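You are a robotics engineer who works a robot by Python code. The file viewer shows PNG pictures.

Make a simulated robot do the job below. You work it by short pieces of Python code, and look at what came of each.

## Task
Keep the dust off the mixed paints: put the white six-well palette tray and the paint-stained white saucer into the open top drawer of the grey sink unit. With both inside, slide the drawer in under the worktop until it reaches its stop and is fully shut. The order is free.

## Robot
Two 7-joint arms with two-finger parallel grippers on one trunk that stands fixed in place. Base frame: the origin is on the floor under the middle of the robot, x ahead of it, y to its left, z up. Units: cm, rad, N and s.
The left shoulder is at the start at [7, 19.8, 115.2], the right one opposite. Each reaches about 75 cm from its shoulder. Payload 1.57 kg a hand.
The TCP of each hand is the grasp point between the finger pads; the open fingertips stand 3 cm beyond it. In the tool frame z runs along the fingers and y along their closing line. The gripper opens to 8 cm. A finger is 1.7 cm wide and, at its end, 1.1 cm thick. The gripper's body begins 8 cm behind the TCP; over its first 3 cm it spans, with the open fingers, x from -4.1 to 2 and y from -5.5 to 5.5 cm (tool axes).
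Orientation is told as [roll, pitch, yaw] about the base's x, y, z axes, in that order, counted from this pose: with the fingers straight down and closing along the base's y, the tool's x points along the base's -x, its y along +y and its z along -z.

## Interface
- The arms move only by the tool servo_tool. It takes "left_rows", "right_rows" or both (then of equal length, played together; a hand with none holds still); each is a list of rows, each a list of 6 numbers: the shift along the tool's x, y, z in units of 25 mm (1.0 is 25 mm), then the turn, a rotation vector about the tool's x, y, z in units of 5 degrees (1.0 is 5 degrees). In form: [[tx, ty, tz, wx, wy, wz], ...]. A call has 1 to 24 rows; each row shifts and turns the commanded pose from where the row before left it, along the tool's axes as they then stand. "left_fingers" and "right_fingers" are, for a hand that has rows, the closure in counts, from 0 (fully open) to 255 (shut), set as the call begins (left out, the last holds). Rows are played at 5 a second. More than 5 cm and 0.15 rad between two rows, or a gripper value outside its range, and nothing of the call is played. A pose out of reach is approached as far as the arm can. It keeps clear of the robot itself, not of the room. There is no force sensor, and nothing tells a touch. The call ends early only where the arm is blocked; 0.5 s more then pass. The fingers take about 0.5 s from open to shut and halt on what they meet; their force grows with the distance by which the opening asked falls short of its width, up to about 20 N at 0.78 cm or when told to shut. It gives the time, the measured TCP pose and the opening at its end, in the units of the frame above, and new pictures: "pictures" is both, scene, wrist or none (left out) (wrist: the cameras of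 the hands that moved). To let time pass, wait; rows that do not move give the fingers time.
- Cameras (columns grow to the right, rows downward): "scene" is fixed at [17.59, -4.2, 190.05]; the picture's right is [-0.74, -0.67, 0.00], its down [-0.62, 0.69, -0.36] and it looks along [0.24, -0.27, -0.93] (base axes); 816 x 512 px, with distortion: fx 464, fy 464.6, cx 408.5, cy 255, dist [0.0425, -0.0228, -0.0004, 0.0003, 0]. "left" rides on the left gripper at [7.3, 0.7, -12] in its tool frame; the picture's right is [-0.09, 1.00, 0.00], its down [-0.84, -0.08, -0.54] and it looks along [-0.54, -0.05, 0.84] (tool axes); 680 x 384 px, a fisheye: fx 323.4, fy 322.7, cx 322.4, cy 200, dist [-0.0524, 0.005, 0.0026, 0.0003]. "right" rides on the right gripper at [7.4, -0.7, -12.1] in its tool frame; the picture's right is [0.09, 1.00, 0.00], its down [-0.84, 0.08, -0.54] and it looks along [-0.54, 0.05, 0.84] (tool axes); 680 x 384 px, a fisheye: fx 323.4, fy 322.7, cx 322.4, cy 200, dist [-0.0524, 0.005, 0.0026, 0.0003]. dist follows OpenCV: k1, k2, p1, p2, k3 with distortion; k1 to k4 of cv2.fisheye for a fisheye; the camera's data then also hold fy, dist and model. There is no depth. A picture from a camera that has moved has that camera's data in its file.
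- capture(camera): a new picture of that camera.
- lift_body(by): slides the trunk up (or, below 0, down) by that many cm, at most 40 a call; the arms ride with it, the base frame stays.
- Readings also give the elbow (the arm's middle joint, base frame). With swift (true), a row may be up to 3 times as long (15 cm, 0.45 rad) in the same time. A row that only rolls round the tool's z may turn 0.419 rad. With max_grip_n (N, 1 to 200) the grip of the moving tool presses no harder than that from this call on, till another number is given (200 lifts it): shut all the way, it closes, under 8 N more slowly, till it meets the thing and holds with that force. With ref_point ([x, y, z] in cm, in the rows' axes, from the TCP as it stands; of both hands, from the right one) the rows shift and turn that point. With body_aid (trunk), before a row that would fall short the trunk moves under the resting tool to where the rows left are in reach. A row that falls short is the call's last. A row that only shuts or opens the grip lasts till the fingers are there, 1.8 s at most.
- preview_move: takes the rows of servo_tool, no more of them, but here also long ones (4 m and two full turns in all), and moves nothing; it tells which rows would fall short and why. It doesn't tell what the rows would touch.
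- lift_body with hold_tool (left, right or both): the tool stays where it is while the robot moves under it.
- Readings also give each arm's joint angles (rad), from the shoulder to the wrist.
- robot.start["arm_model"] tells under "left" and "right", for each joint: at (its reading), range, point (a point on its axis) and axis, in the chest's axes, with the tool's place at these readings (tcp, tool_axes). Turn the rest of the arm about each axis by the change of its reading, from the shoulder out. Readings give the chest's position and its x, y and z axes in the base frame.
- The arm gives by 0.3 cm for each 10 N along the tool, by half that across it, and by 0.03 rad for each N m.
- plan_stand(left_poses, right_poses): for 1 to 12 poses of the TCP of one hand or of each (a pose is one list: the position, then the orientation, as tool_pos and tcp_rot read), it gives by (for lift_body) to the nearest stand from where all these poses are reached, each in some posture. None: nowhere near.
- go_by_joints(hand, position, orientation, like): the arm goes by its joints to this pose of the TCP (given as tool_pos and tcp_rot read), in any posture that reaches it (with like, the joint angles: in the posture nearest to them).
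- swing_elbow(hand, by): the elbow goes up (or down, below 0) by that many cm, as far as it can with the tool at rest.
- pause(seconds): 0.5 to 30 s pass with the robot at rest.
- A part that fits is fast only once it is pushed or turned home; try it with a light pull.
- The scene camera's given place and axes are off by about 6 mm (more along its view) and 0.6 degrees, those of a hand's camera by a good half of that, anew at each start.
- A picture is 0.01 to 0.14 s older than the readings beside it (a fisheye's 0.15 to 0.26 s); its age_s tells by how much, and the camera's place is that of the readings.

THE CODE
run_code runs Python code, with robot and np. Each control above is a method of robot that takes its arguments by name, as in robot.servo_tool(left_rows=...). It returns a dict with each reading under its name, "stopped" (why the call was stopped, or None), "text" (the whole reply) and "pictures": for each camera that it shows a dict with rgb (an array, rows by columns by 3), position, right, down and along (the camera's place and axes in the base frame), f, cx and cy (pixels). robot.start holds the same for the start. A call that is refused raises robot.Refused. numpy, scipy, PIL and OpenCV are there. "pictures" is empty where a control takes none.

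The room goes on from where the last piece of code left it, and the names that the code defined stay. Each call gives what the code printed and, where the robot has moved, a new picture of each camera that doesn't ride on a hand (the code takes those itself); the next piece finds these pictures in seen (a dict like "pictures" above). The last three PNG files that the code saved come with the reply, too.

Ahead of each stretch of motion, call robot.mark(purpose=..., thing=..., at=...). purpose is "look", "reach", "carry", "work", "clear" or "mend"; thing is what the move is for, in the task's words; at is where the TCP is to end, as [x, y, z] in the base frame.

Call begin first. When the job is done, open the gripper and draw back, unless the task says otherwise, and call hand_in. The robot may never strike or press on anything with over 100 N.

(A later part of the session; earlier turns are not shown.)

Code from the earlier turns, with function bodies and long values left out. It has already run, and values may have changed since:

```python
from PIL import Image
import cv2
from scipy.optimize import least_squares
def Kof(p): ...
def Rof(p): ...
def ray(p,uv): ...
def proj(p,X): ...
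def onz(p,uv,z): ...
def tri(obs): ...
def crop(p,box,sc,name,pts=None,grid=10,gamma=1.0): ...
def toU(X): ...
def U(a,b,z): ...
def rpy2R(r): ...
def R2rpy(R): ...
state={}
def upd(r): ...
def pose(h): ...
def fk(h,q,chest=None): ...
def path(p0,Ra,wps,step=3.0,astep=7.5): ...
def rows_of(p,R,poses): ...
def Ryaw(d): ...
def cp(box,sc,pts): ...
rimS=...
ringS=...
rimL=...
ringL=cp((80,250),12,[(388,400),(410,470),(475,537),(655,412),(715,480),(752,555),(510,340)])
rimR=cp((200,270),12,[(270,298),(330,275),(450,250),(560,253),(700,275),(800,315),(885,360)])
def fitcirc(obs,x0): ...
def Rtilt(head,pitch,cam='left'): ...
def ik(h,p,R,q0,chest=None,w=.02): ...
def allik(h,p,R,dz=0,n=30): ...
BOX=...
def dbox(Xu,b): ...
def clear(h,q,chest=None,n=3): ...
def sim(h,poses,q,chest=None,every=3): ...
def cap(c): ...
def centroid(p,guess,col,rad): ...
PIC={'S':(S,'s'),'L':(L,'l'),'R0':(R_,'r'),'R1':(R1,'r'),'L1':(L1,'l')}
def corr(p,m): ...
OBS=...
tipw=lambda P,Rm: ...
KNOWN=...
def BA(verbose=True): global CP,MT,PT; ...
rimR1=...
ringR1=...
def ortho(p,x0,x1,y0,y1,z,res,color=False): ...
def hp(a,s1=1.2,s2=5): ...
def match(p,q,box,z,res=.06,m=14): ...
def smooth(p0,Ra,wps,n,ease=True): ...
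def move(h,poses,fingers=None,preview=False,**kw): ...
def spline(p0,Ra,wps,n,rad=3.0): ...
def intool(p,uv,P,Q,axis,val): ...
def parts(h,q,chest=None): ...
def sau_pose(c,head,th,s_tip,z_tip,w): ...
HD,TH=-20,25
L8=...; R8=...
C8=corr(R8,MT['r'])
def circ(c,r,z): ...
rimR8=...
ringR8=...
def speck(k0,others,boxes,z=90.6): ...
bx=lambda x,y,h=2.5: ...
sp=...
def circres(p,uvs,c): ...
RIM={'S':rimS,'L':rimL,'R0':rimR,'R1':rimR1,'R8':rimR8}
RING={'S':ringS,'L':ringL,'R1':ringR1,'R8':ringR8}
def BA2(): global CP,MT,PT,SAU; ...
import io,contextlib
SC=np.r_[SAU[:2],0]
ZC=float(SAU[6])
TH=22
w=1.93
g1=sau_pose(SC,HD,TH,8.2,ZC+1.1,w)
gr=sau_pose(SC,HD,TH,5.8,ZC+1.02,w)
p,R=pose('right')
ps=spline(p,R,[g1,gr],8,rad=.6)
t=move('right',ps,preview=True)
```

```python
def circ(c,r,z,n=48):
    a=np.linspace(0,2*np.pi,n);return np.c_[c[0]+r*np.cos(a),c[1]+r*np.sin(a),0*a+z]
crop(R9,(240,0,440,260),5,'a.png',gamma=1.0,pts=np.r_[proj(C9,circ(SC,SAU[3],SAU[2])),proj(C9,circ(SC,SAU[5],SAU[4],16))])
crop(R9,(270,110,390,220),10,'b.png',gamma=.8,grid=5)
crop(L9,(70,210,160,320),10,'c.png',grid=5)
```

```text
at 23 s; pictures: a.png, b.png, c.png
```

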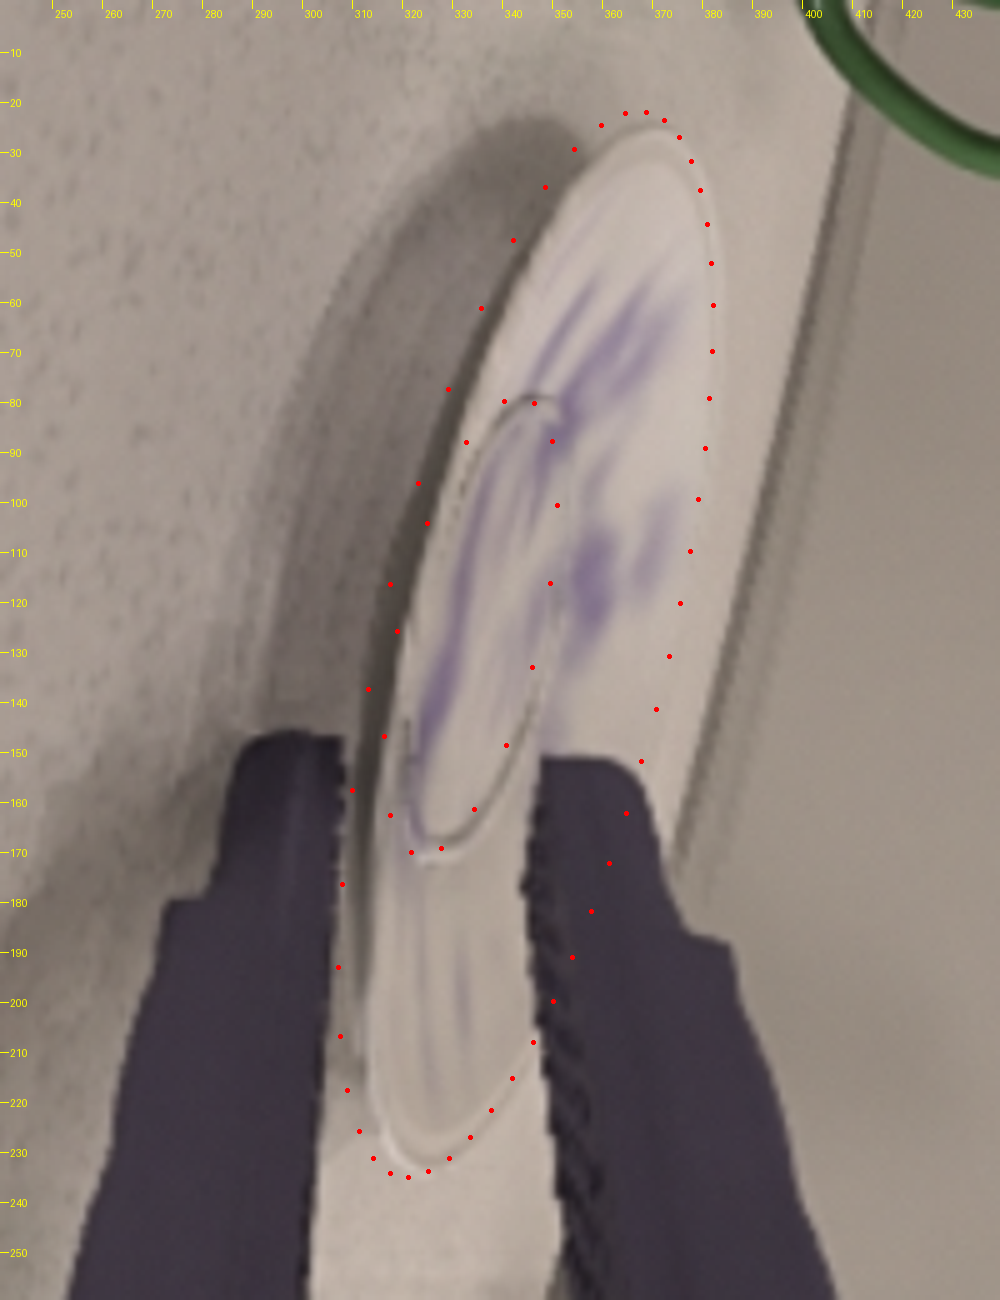

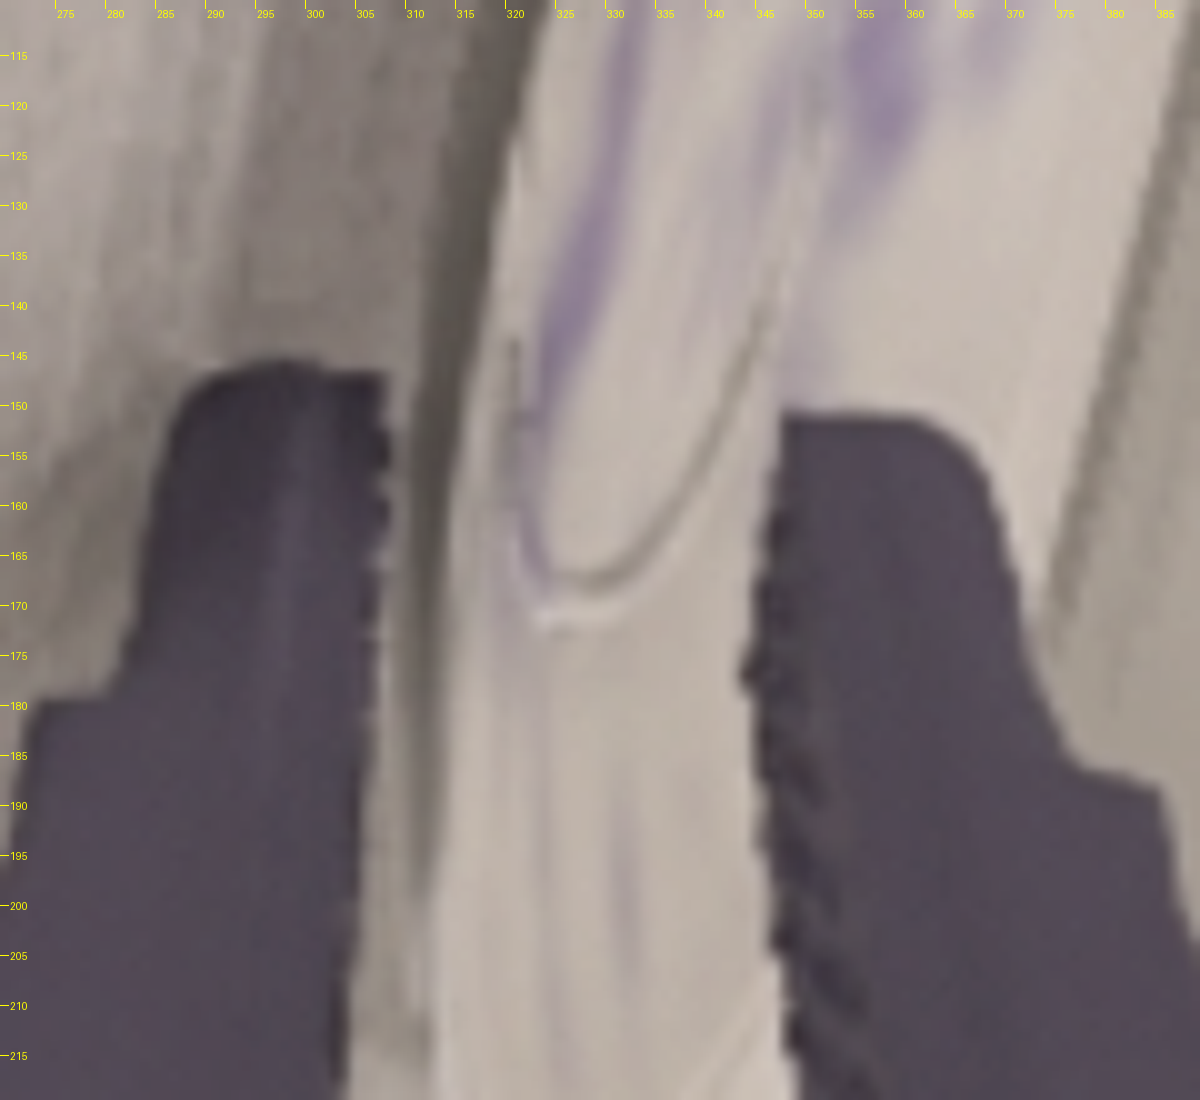

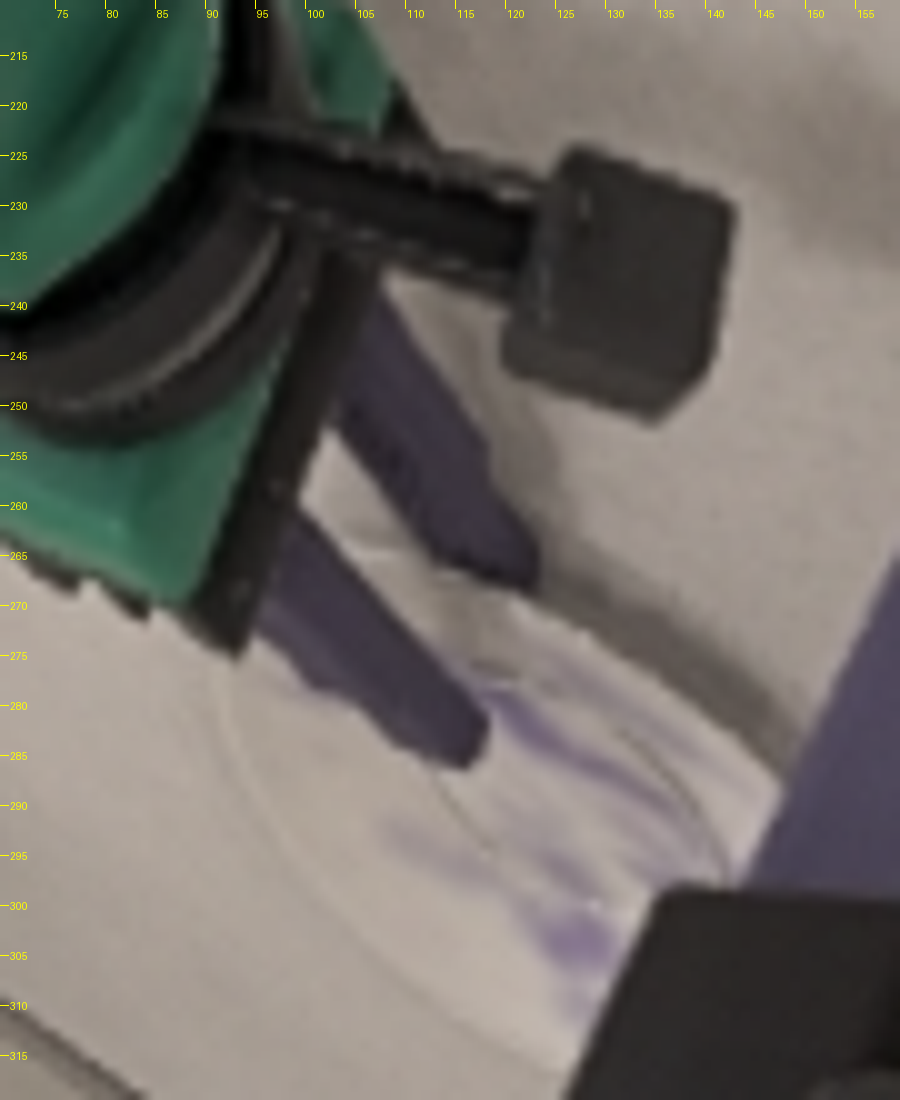

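```python
rimR9=cp((240,0),5,[(655,127),(600,155),(550,222),(490,345),(450,455),(410,610),(385,740),(372,850),(366,1000),(368,1100),(385,1155),(425,1176),(480,1140),(700,160),(722,280)])
o=least_squares(lambda x:circres(C9,rimR9,[x[0],x[1],x[2],7.5]),[71.3,-41.1,92.8],diff_step=1e-4);print(o.x,o.fun.std())
P9,Q9=pose9;h=np.array([np.cos(np.radians(HD)),np.sin(np.radians(HD)),0])
near=Q9.T@(o.x-7.5*h-P9);print('near rim in tool',near,'centre',Q9.T@(o.x-P9))
adv=float(np.clip(near[2]-0.85,0,.8));print(adv)
p,R=pose('right')
move('right',[(p+h*adv*.5,R),(p+h*adv,R)])
R10=cap('right');pose10=pose('right')
r=upd(robot.servo_tool(right_rows=[[0]*6],right_fingers=255,max_grip_n=20));print(r['text'])
R11=cap('right');L11=cap('left');pose11=pose('right')
crop(R10,(240,0,440,260),4,'a.png');crop(R11,(240,0,440,260),4,'b.png');crop(L11,(70,210,160,320),10,'c.png',grid=5)
```

```text
[ 71.51 -41.41  92.91] 0.44788934162105
near rim in tool [-0.12 -0.63  1.53] centre [-0.1   2.2   8.48]
0.6831372101461096
stopped None t 23.5 pos [ 64.13 -38.78  94.05] U [72.77 17.93 94.05] err [ 0.09 -0.23 -0.02] rot err deg [0. 0. 0.] w 1.93 
  q [1.407, 1.117, -1.613, 1.485, -2.836, 0.721, -0.15] elbU [ 43.41 -14.69 113.05] chest [0.37, -0.14, 115.44]
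t: 24.9
left_tool_pos: [42.6, -3.63, 110.78]
left_tcp_rot: [0.002, 0.001, 0.002]
left_gripper_width: 8.02
left_joint angles: [1.845, 0.213, -1.318, 1.592, 1.857, -1.866, 1.459]
left_elbow: [30.87, 22.29, 122.49]
right_tool_pos: [64.11, -38.79, 94.06]
right_tcp_rot: [1.179, -0.002, -1.922]
right_gripper_width: 0.28
right_joint angles: [1.41, 1.121, -1.614, 1.487, -2.822, 0.721, -0.161]
right_elbow: [20.31, -41.08, 113.05]
right joints allow a turn about the tool's z of: [3.665, -3.316]
trunk travel left (down, up): [-72.5, 21.5]
chest position: [0.42, -0.11, 115.41]
chest axes: [[1.0, 0.0, -0.0033], [0.0, 1.0, 0.0015], [0.0033, -0.0015, 1.0]]
at 25 s; pictures: scene, a.png, b.png, c.png
```

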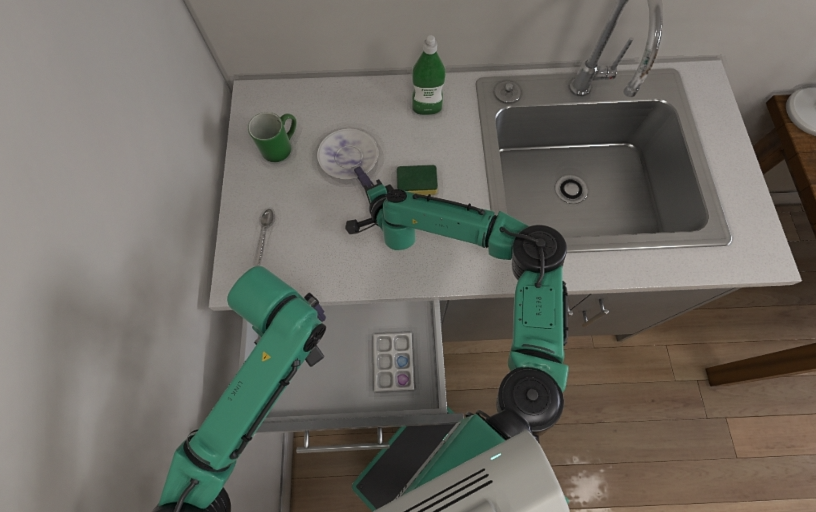

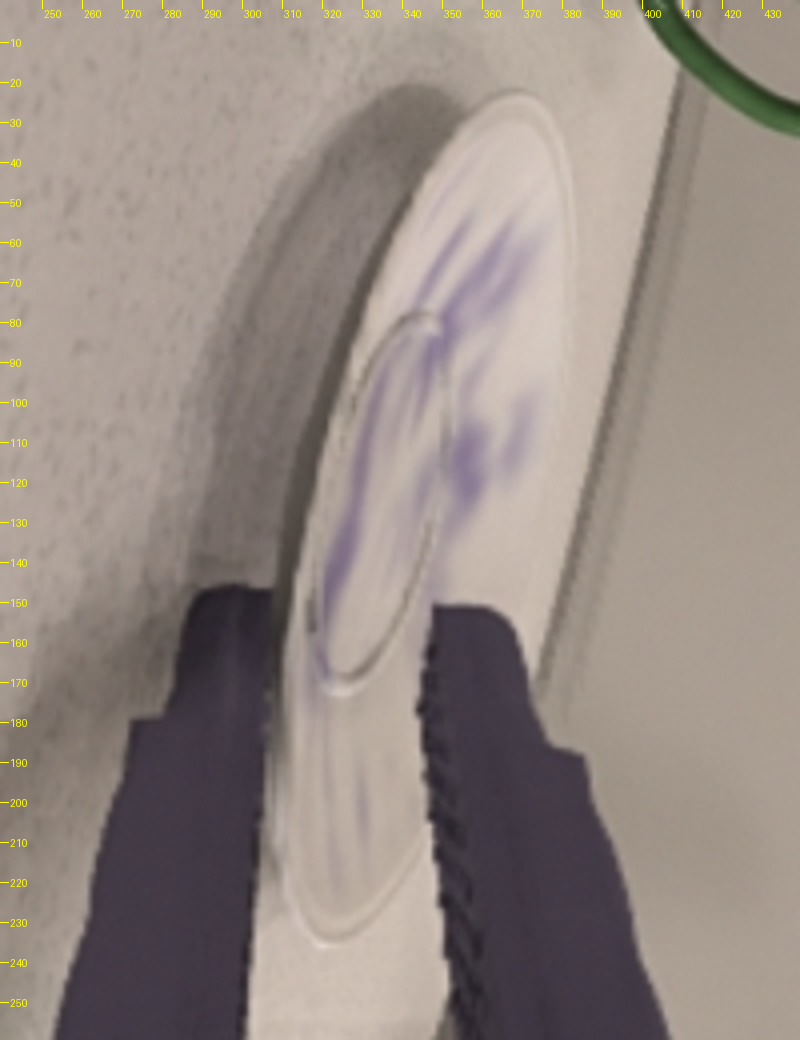

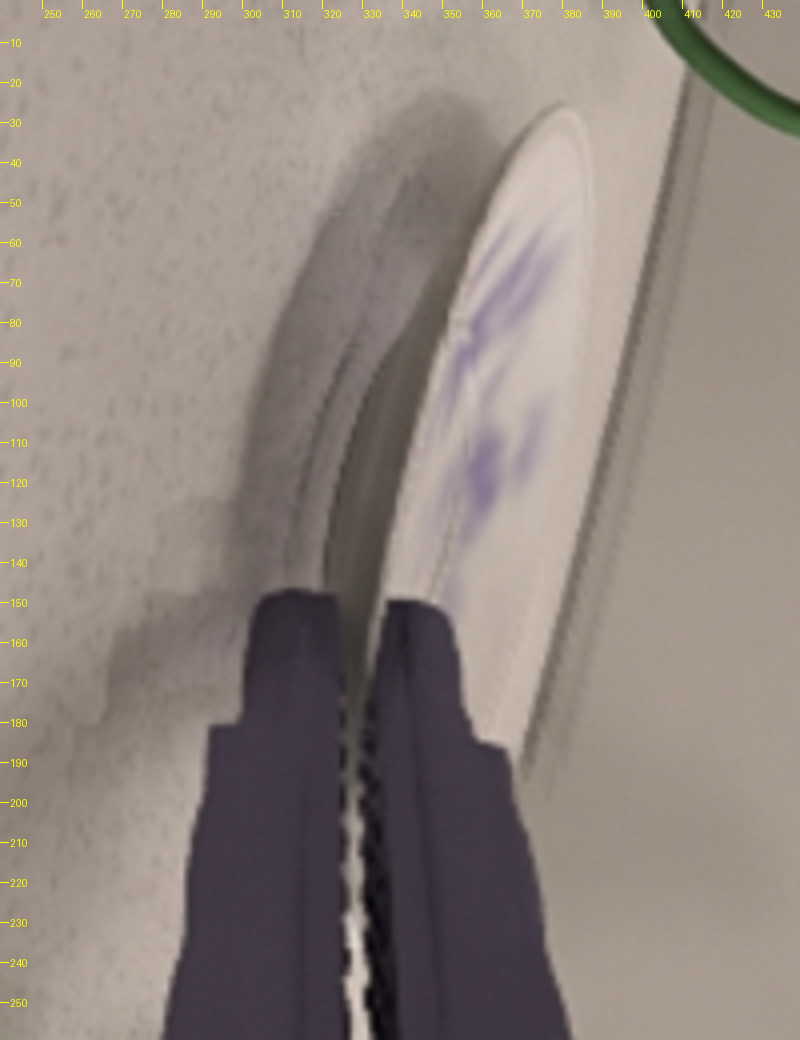

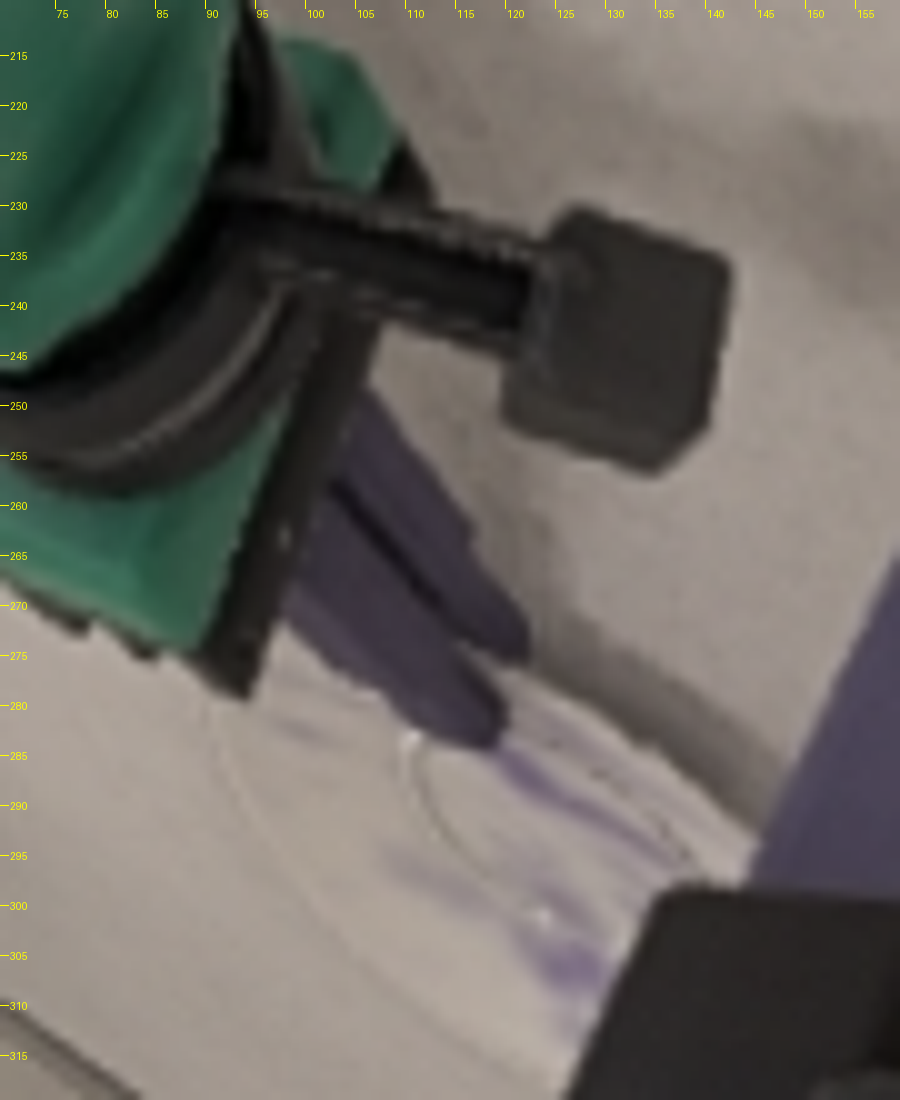

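```python
def circ3(c,n,r,m=720):
    n=n/np.linalg.norm(n);e1=np.cross(n,[.3,1,.1]);e1/=np.linalg.norm(e1);e2=np.cross(n,e1);a=np.linspace(0,2*np.pi,m+1)[:-1,None]
    return c+r*(np.cos(a)*e1+np.sin(a)*e2)
def res3(p,uvs,X):
    C=proj(p,X);W=np.array(uvs);m=len(C)
    i=np.linalg.norm(C[None]-W[:,None],axis=2).argmin(1);tg=C[(i+1)%m]-C[i-1];tg/=np.linalg.norm(tg,axis=1,keepdims=True)
    return tg[:,0]*(W[:,1]-C[i,1])-tg[:,1]*(W[:,0]-C[i,0])
def fit3(obs,c0):
    o=least_squares(lambda x:np.concatenate([res3(p,u,circ3(x[:3],np.array([x[3]-1,x[4]-1,1]),7.5)) for p,u in obs]),np.r_[c0,1,1],diff_step=1e-4)
    n=np.array([o.x[3]-1,o.x[4]-1,1]);return o.x[:3],n/np.linalg.norm(n),o.fun.std()
C11=corr(R11,MT['r']);CL11=corr(L11,MT['l'])
rimR11=cp((240,0),4,[(562,102),(530,125),(495,195),(460,290),(425,400),(398,510),(378,600),(583,130),(594,210)])
rimL11=cp((70,210),10,[(208,700),(222,810),(300,915),(400,995),(500,1055),(560,680),(650,742),(750,830)])
c,n,e=fit3([(C11,rimR11),(CL11,rimL11)],[72,-41.6,93.2]);P,Q=pose11
print(c,n,e,'tool',Q.T@(c-P),Q.T@n,'tilt fwd',np.degrees(np.arcsin(n@h)))
PLc=U(32.5,36,0)
robot.mark(purpose="carry",thing="paint-stained white saucer into the open top drawer",at=[float(x) for x in U(32.5,27.5,79.4)])
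p,R=pose('right')
move('right',smooth(p,R,[(p+[0,0,3.2]-h*.6,R)],5))
R12=cap('right');L12=cap('left');S12=cap('scene');pose12=pose('right')
crop(R12,(240,0,440,260),5,'a.png');crop(L12,(60,220,160,330),10,'b.png',grid=5);crop(S12,(305,110,395,200),10,'c.png',grid=5)
```

```text
[ 71.39 -41.28  93.5 ] [ 0.05 -0.04  1.  ] 0.9753150272435918 tool [0.17 2.42 7.33] [-0.02  0.95 -0.32] tilt fwd 3.7643175911690157
stopped None t 26.5 pos [ 63.48 -38.44  97.38] U [72.07 17.71 97.38] err [-0.07  0.14  0.12] rot err deg [-0.08 -0.4   0.06] w 0.28 
  q [1.466, 1.178, -1.59, 1.56, -2.744, 0.759, -0.246] elbU [ 43.   -16.   114.54] chest [0.42, -0.11, 115.41]
at 26 s; pictures: scene, a.png, b.png, c.png
```

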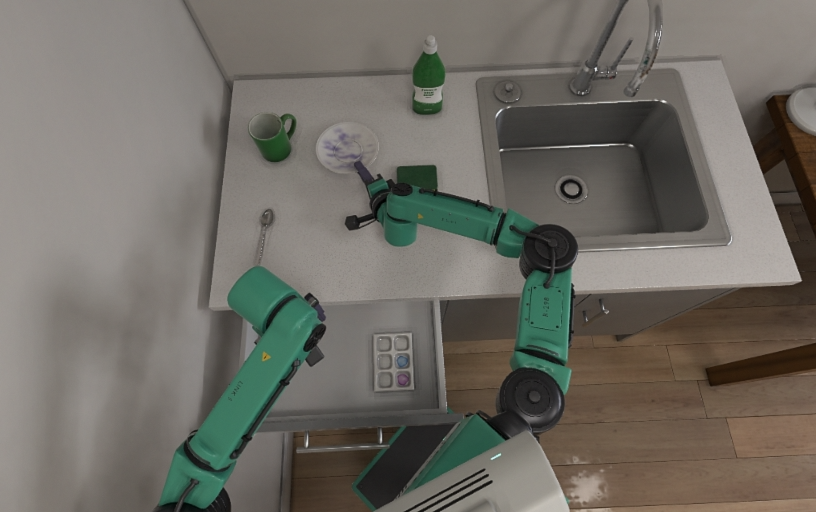

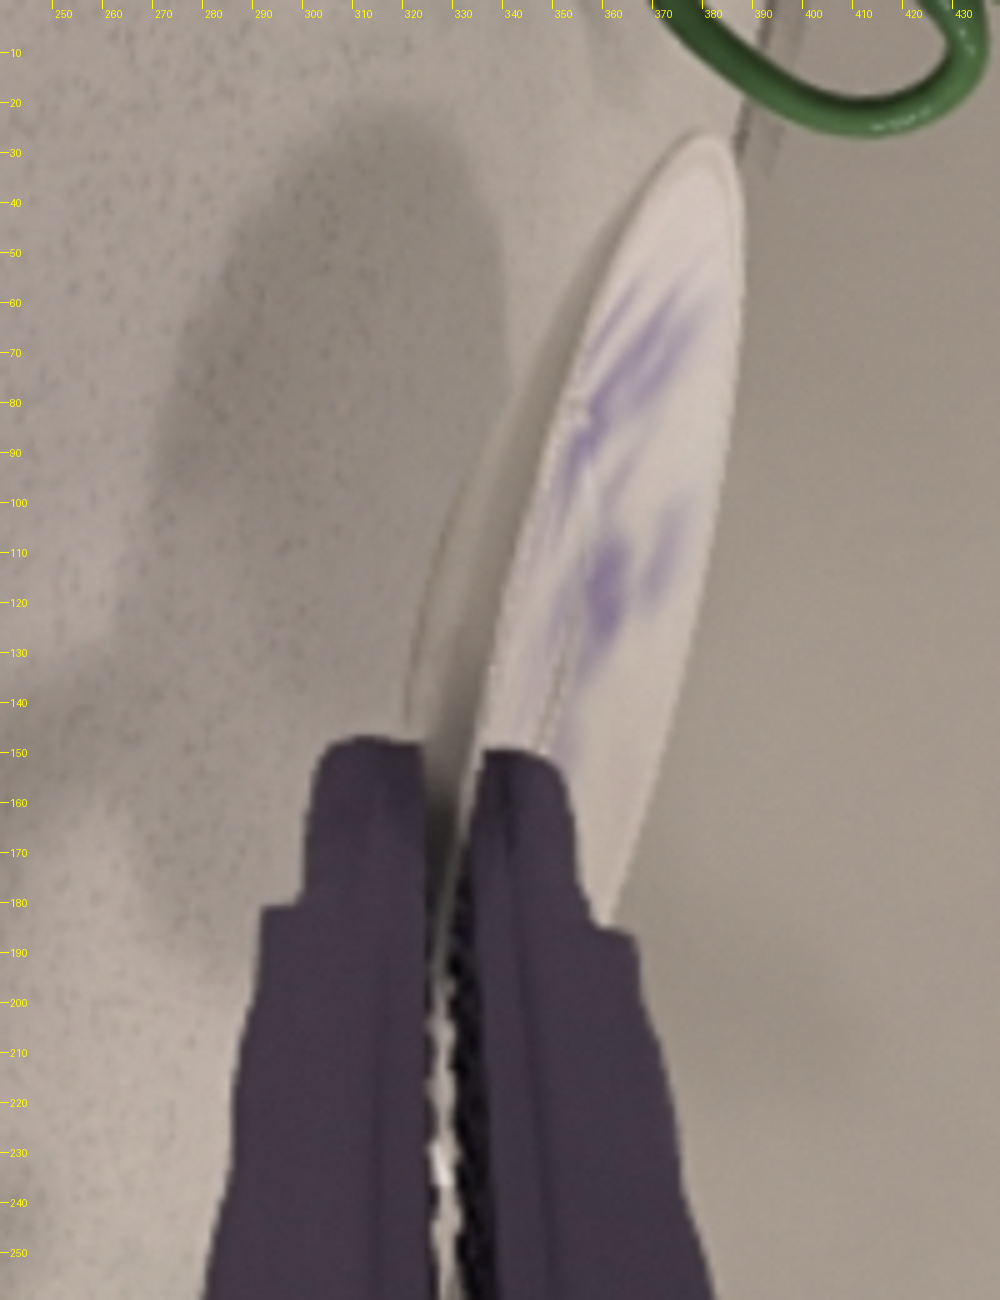

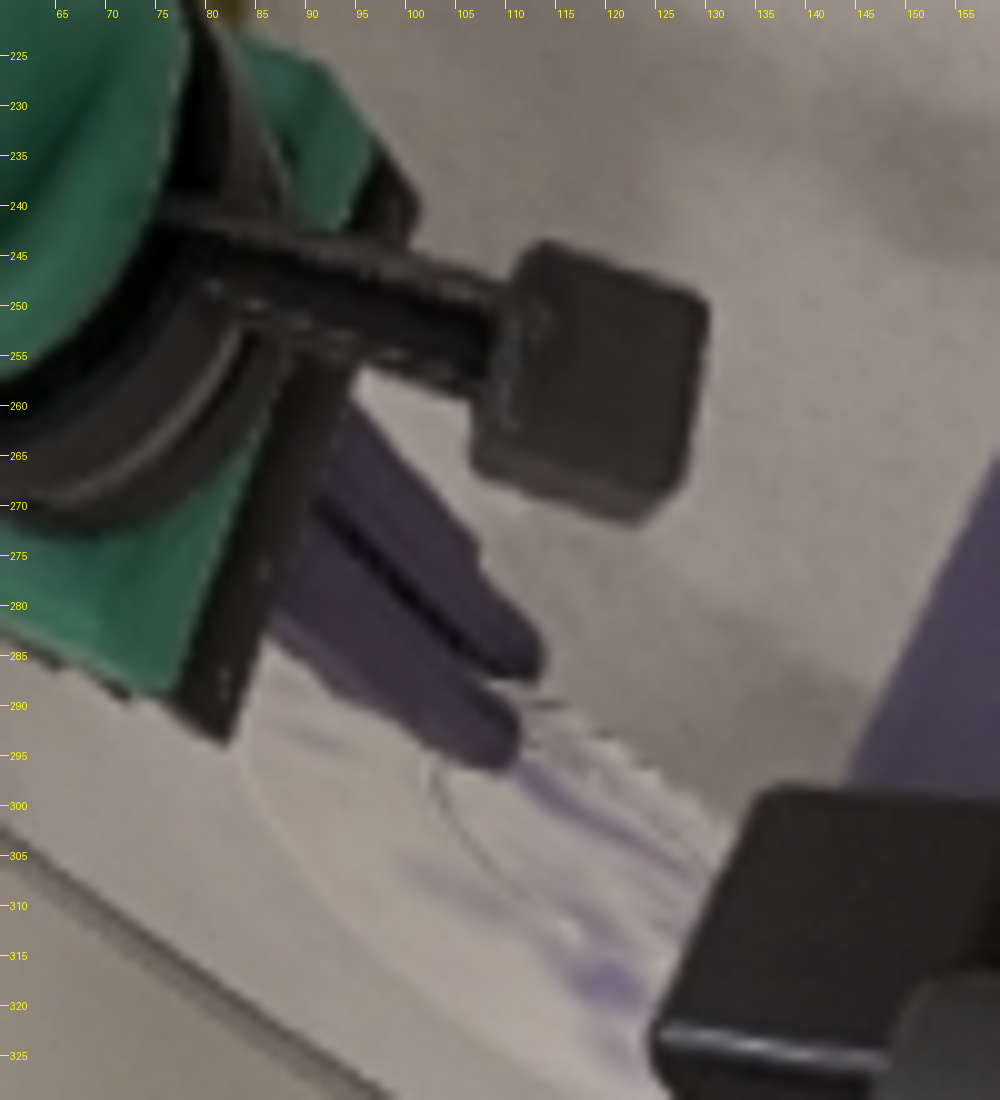

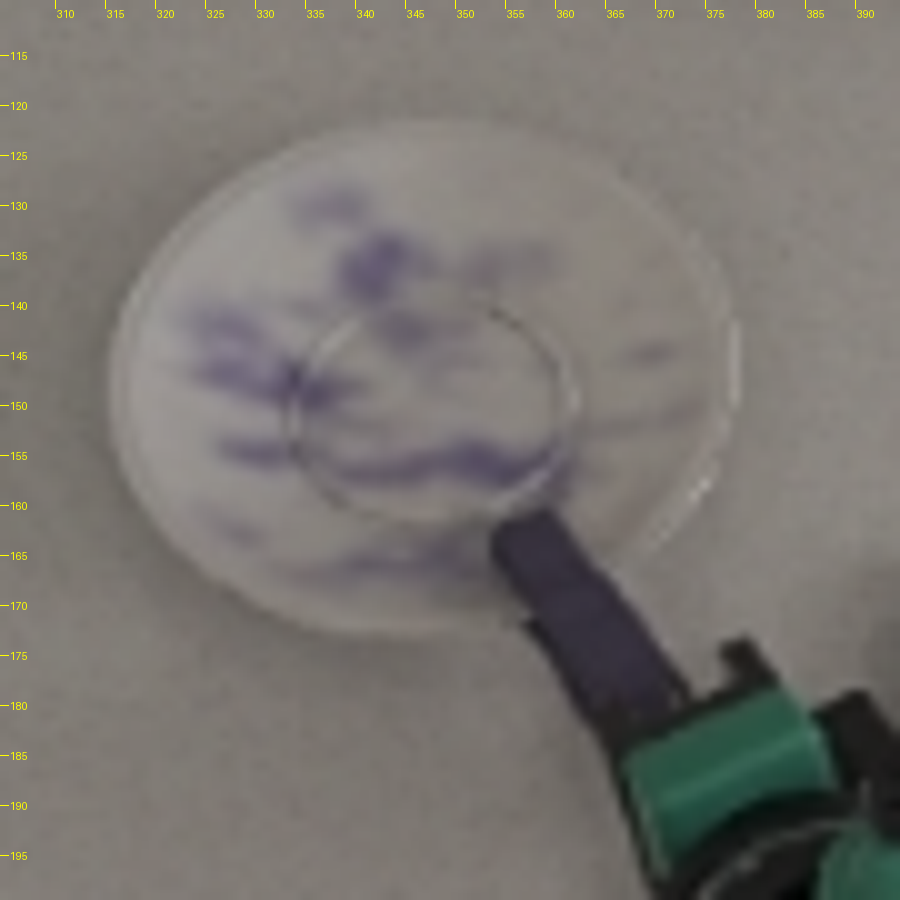

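```python
BOX['top'][1][2]=ZC;ZF=ZC-14.36;BOX['floor'][1][2]=ZF;BOX['palette']=([25.3,7,ZF],[38.7,16.4,ZF+1.3])
def parts(h,q,chest=None):
    p,R,P,Ax,_=fk(h,q,chest)
    a5=Ax[4]; fe=P[4]+a5*((P[5]-P[4])@a5); o=(P[5]-fe);o/=np.linalg.norm(o)
    return {'upper':(P[1],P[3],5),'elbow':(P[3],P[3],6),'fore1':(P[3],P[4],4),'fore':(P[4],fe,3.5),'wrist':(fe-o*.6,P[5]+o*.3,3.5),'neck':(P[5],p-R[:,2]*14,3.5),'cam':(p+R@[7.6,0,-12.8],p+R@[7.6,0,-12.8],2.0),'body':(p+R@[-1,-1.6,-10],p+R@[-1,1.6,-10],2.8)}
def hold(cU,head,z,th=22):
    R=Rtilt(head,th);c=U(*cU,0);o=R@np.array([.15,2.4,7.7]);return np.r_[(c-o)[:2],z],R
p,R=pose('right');print(toU(p+R@np.array([.15,2.4,7.7])))
PLc=(32.7,36.3)
above=hold(PLc,45,96.8);mid=hold(PLc,45,85);low=hold(PLc,45,79.7)
ps=spline(p,R,[above,mid],24,rad=5)
print(move('right',ps,preview=True),move('right',ps[1::2]+path(*mid,[low],step=1.5),preview=True))
for a,b in ps: print(toU(a+b@np.array([.15,2.4,7.7])),end=' ')
print()
q=sim('right',ps+path(*mid,[low],step=1.5),np.array(state['right_joint angles']),every=2)
print(clear('right',q,n=8))
```

```text
[79.29 21.23 96.71]
every row is in reach every row is in reach
[78.68 21.49 96.71] [77.25 22.11 96.69] [74.99 23.06 96.66] [72.29 24.16 96.62] [69.56 25.23 96.59] [66.81 26.28 96.55] [64.02 27.31 96.52] [61.21 28.31 96.48] [58.38 29.27 96.45] [55.52 30.21 96.41] [52.65 31.11 96.38] [49.76 31.98 96.34] [46.85 32.81 96.31] [43.94 33.6  96.27] [41.01 34.36 96.24] [38.08 35.08 96.2 ] [35.27 35.73 96.06] [33.35 36.16 95.18] [32.74 36.29 93.22] [32.7  36.3  90.77] [32.7 36.3 88.3] [32.7  36.3  86.22] [32.7 36.3 84.9] [32.7  36.3  84.34] 
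0 [71.52 17.85 97.37] [ 1.46  1.18 -1.59  1.57 -2.75  0.75 -0.24] e0.0 elb [ 43.15 -16.07 114.05] [(5.7, 'body', 'sponge'), (6.0, 'body', 'top')]
2 [68.2  18.75 97.32] [ 1.46  1.24 -1.6   1.71 -2.76  0.73 -0.25] e0.0 elb [ 42.68 -17.51 114.16] [(6.0, 'body', 'top'), (7.8, 'body', 'sponge')]
4 [63.43 20.03 97.25] [ 1.46  1.31 -1.61  1.87 -2.77  0.69 -0.27] e0.0 elb [ 42.04 -19.11 114.27] [(5.9, 'body', 'top'), (8.2, 'neck', 'top')]
6 [58.67 21.31 97.18] [ 1.45  1.36 -1.62  2.   -2.77  0.64 -0.3 ] e0.0 elb [ 41.54 -20.19 114.35] [(5.8, 'body', 'top'), (8.1, 'neck', 'top')]
8 [53.9  22.6  97.11] [ 1.45  1.39 -1.63  2.11 -2.77  0.59 -0.34] e0.0 elb [ 41.22 -20.79 114.37] [(5.8, 'body', 'top'), (8.1, 'neck', 'top')]
10 [49.13 23.88 97.04] [ 1.45  1.39 -1.65  2.19 -2.76  0.54 -0.38] e0.0 elb [ 41.16 -20.9  114.34] [(5.7, 'body', 'top'), (8.0, 'neck', 'top')]
12 [44.36 25.16 96.97] [ 1.45  1.37 -1.66  2.26 -2.74  0.49 -0.44] e0.0 elb [ 41.39 -20.47 114.25] [(5.7, 'body', 'top'), (8.3, 'neck', 'top')]
14 [39.6  26.45 96.9 ] [ 1.46  1.32 -1.68  2.3  -2.72  0.45 -0.49] e0.0 elb [ 41.89 -19.43 114.11] [(6.8, 'body', 'top'), (9.4, 'neck', 'top')]
16 [34.94 27.7  96.72] [ 1.46  1.25 -1.71  2.32 -2.7   0.42 -0.54] e0.0 elb [ 42.59 -17.73 113.92] [(8.6, 'body', 'top'), (10.9, 'neck', 'top')]
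18 [32.88 28.25 93.88] [ 1.32  1.19 -1.66  2.3  -2.84  0.4  -0.49] e0.0 elb [ 42.87 -16.42 112.21] [(8.0, 'body', 'top'), (9.8, 'neck', 'top')]
20 [32.85 28.26 88.96] [ 0.75  1.13 -1.23  2.17 -2.84  0.32 -0.75] e0.0 elb [ 41.02 -17.37 106.5 ] [(6.7, 'body', 'top'), (7.3, 'cam', 'front')]
22 [32.85 28.26 85.56] [ 0.53  1.06 -1.09  2.07 -2.84  0.25 -0.89] e0.0 elb [ 39.55 -17.58 103.66] [(4.9, 'wrist', 'top'), (5.0, 'cam', 'front')]
24 [32.85 28.26 83.67] [ 0.45  1.02 -1.05  2.   -2.84  0.21 -0.95] e0.0 elb [ 38.79 -17.51 102.39] [(3.2, 'wrist', 'top'), (3.4, 'fore', 'top')]
26 [32.85 28.26 81.03] [ 0.38  0.96 -1.03  1.91 -2.84  0.14 -1.02] e0.0 elb [ 37.82 -17.23 100.86] [(1.7, 'wrist', 'top'), (2.1, 'fore', 'top')]
27 [32.85 28.26 79.7 ] [ 0.36  0.93 -1.02  1.86 -2.84  0.11 -1.05] e0.0 elb [ 37.37 -17.   100.18] [(1.4, 'wrist', 'top'), (1.7, 'fore', 'top')]
[(1.4, 'wrist', 'top'), (1.7, 'fore', 'top'), (1.9, 'body', 'palette'), (2.5, 'cam', 'wallF'), (2.6, 'fore1', 'top'), (2.7, 'body', 'floor'), (3.4, 'wrist', 'wallR'), (3.6, 'neck', 'wallR')]
at 26 s; pictures: scene
```

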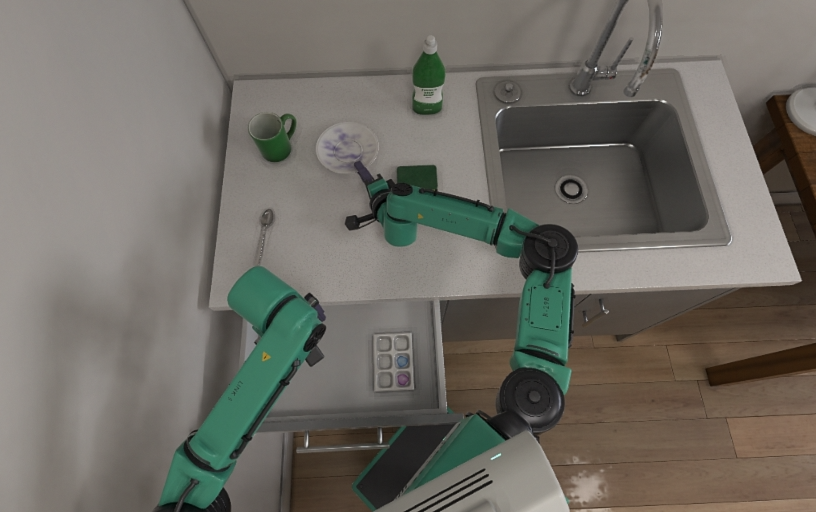

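```python
PLc=(33.1,36.3);HP=42
above=hold(PLc,HP,96.8);mid=hold(PLc,HP,85);low=hold(PLc,HP,79.7)
p,R=pose('right')
robot.mark(purpose="carry",thing="paint-stained white saucer into the open top drawer",at=[float(x) for x in low[0]])
ps=spline(p,R,[above,mid],24,rad=5)
t=move('right',ps,preview=True);print(t,move('right',ps[1::2]+path(*mid,[low],step=1.5),preview=True))
if 'every row' in t:
    move('right',ps)
    R13=cap('right');L13=cap('left');S13=cap('scene');pose13=pose('right')
    Image.fromarray(R13['rgb']).resize((1360,768),Image.LANCZOS).save('r.png')
    Image.fromarray(L13['rgb']).resize((1360,768),Image.LANCZOS).save('l.png')
    crop(S13,(230,240,590,450),4,'s.png')
    q=np.array(state['right_joint angles']);print(clear('right',q,n=6))
    q=sim('right',path(*pose('right'),[low],step=1.5),q,every=1);print(clear('right',q,n=8))
```

```text
every row is in reach every row is in reach
stopped None t 31.6 pos [43.35 -3.27 85.04] U [32.97 28.34 85.04] err [ 0.15 -0.04  0.04] rot err deg [-0.36 -0.03  0.1 ] w 0.28 
  q [0.382, 1.009, -0.953, 2.082, -2.88, 0.319, -0.918] elbU [ 38.42 -18.33 101.46] chest [0.35, -0.12, 115.22]
[(4.2, 'cam', 'front'), (5.0, 'cam', 'wallF'), (5.0, 'fore1', 'top'), (5.2, 'fore', 'top'), (5.2, 'wrist', 'top'), (6.0, 'elbow', 'top')]
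0 [32.93 28.32 83.71] [ 0.31  0.98 -0.91  2.03 -2.84  0.27 -1.01] e0.0 elb [ 37.4  -18.15 100.73] [(3.7, 'cam', 'front'), (3.7, 'wrist', 'top')]
1 [32.9  28.3  82.37] [ 0.27  0.95 -0.89  1.98 -2.84  0.24 -1.05] e0.0 elb [ 36.79 -18.09  99.96] [(2.8, 'wrist', 'top'), (3.0, 'cam', 'wallF')]
2 [32.86 28.28 81.03] [ 0.24  0.92 -0.89  1.93 -2.84  0.2  -1.08] e0.0 elb [ 36.24 -17.96  99.26] [(2.3, 'cam', 'wallF'), (2.4, 'wrist', 'top')]
3 [32.83 28.26 79.7 ] [ 0.22  0.89 -0.88  1.88 -2.84  0.16 -1.11] e0.0 elb [ 35.73 -17.77  98.63] [(1.8, 'body', 'palette'), (1.9, 'cam', 'wallF')]
[(1.8, 'body', 'palette'), (1.9, 'cam', 'wallF'), (2.2, 'wrist', 'top'), (2.7, 'body', 'floor'), (2.7, 'fore', 'top'), (2.9, 'fore1', 'top'), (3.2, 'cam', 'front'), (3.5, 'wrist', 'wallR')]
at 32 s; pictures: scene, r.png, l.png, s.png
```

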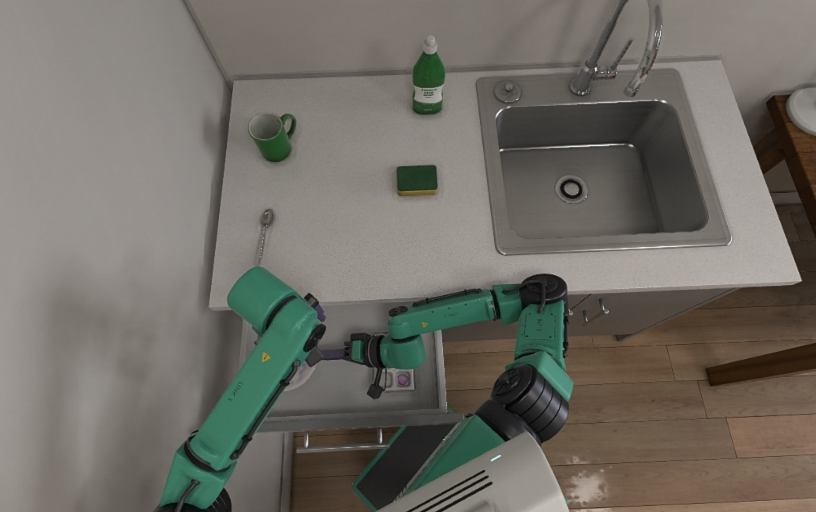

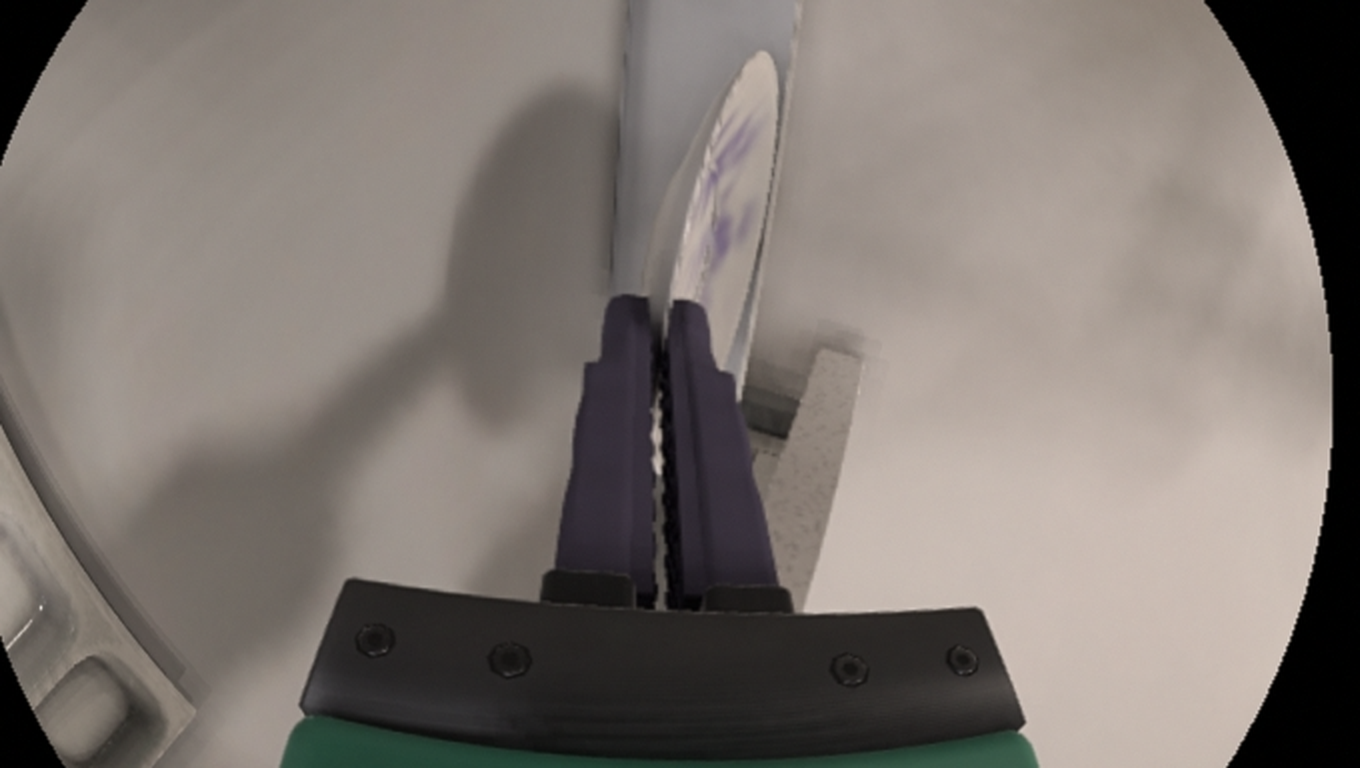

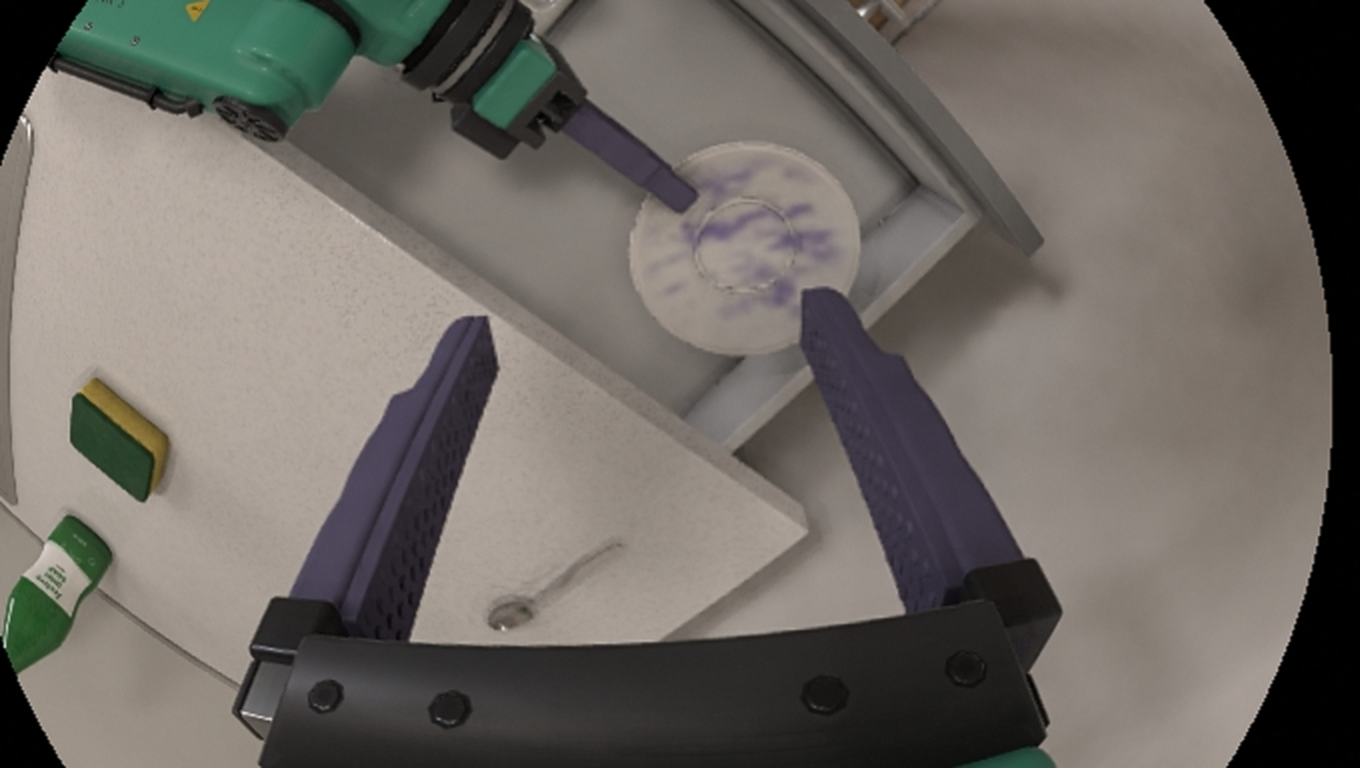

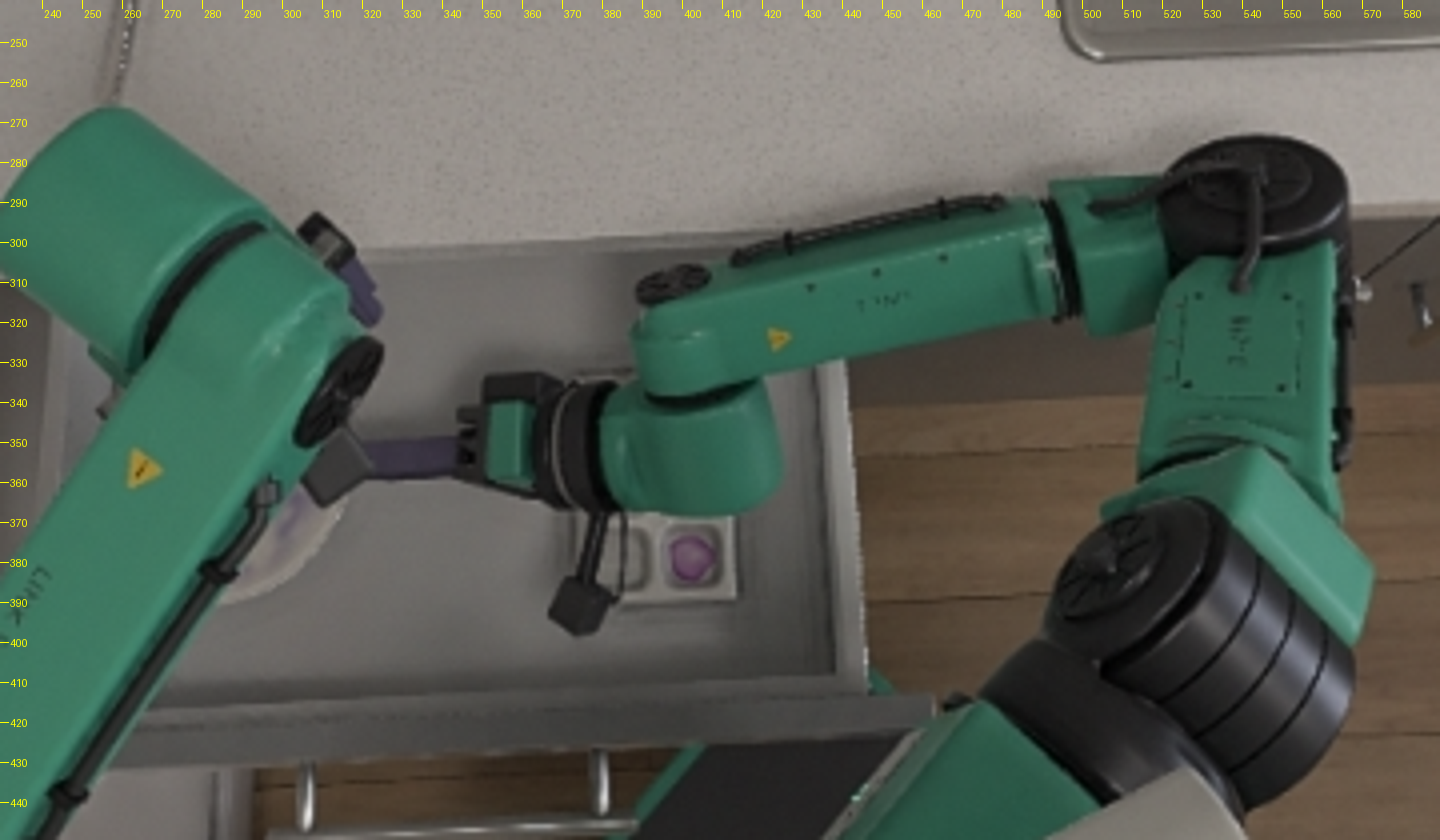

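```python
C13=corr(R13,MT['r']);CL13=corr(L13,MT['l']);P,Q=pose13
rimR12=cp((240,0),5,[(705,129),(665,162),(620,245),(575,360),(535,490),(500,625),(478,740),(735,160),(746,270),(738,400),(716,560),(685,700),(650,820),(618,905)])
rimL13=[(x/2-.25,y/2-.25) for x,y in [(629,250),(642,200),(700,152),(750,141),(810,156),(848,195),(861,245),(855,280),(790,347),(745,355),(690,341),(648,305)]]
c,n,e=fit3([(C13,rimR12),(CL13,rimL13)],U(33,36.3,84.3))
print('centre U',toU(c),'n U',toU(n),e,'tool',Q.T@(c-P),Q.T@n)
foot=circ3(c-n*2.0,n,3.6);print('foot min z',foot[:,2].min(),'max',foot[:,2].max(),'floor',ZF,'rim maxB',toU(circ3(c,n,7.5))[:,1].max())
for z in(75.8,76.2,76.6): print(z,toU(onz(C13,[(312,40),(309,80),(305.5,130)],z))[:,1],toU(onz(CL13,[(459.5,91.5),(415,135),(342,207)],z))[:,1])
crop(L13,(300,55,450,190),8,'a.png',pts=proj(CL13,circ3(c,n,7.5,36)))
crop(R13,(280,0,420,200),6,'b.png',pts=np.r_[proj(C13,circ3(c,n,7.5,36)),proj(C13,foot[::30])])
```

```text
centre U [33.21 36.9  84.39] n U [0.02 0.04 1.  ] 0.5782041084448367 tool [0.19 2.63 8.17] [-0.02  0.94 -0.34]
foot min z 82.21548732261772 max 82.55914428857221 floor 76.45238259696562 rim maxB 44.389743187242324
75.8 [46.47 46.4  46.28] [45.94 45.85 46.  ]
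76.2 [45.57 45.5  45.38] [45.75 45.65 45.81]
76.6 [44.67 44.6  44.49] [45.55 45.46 45.61]
at 32 s; pictures: a.png, b.png
```

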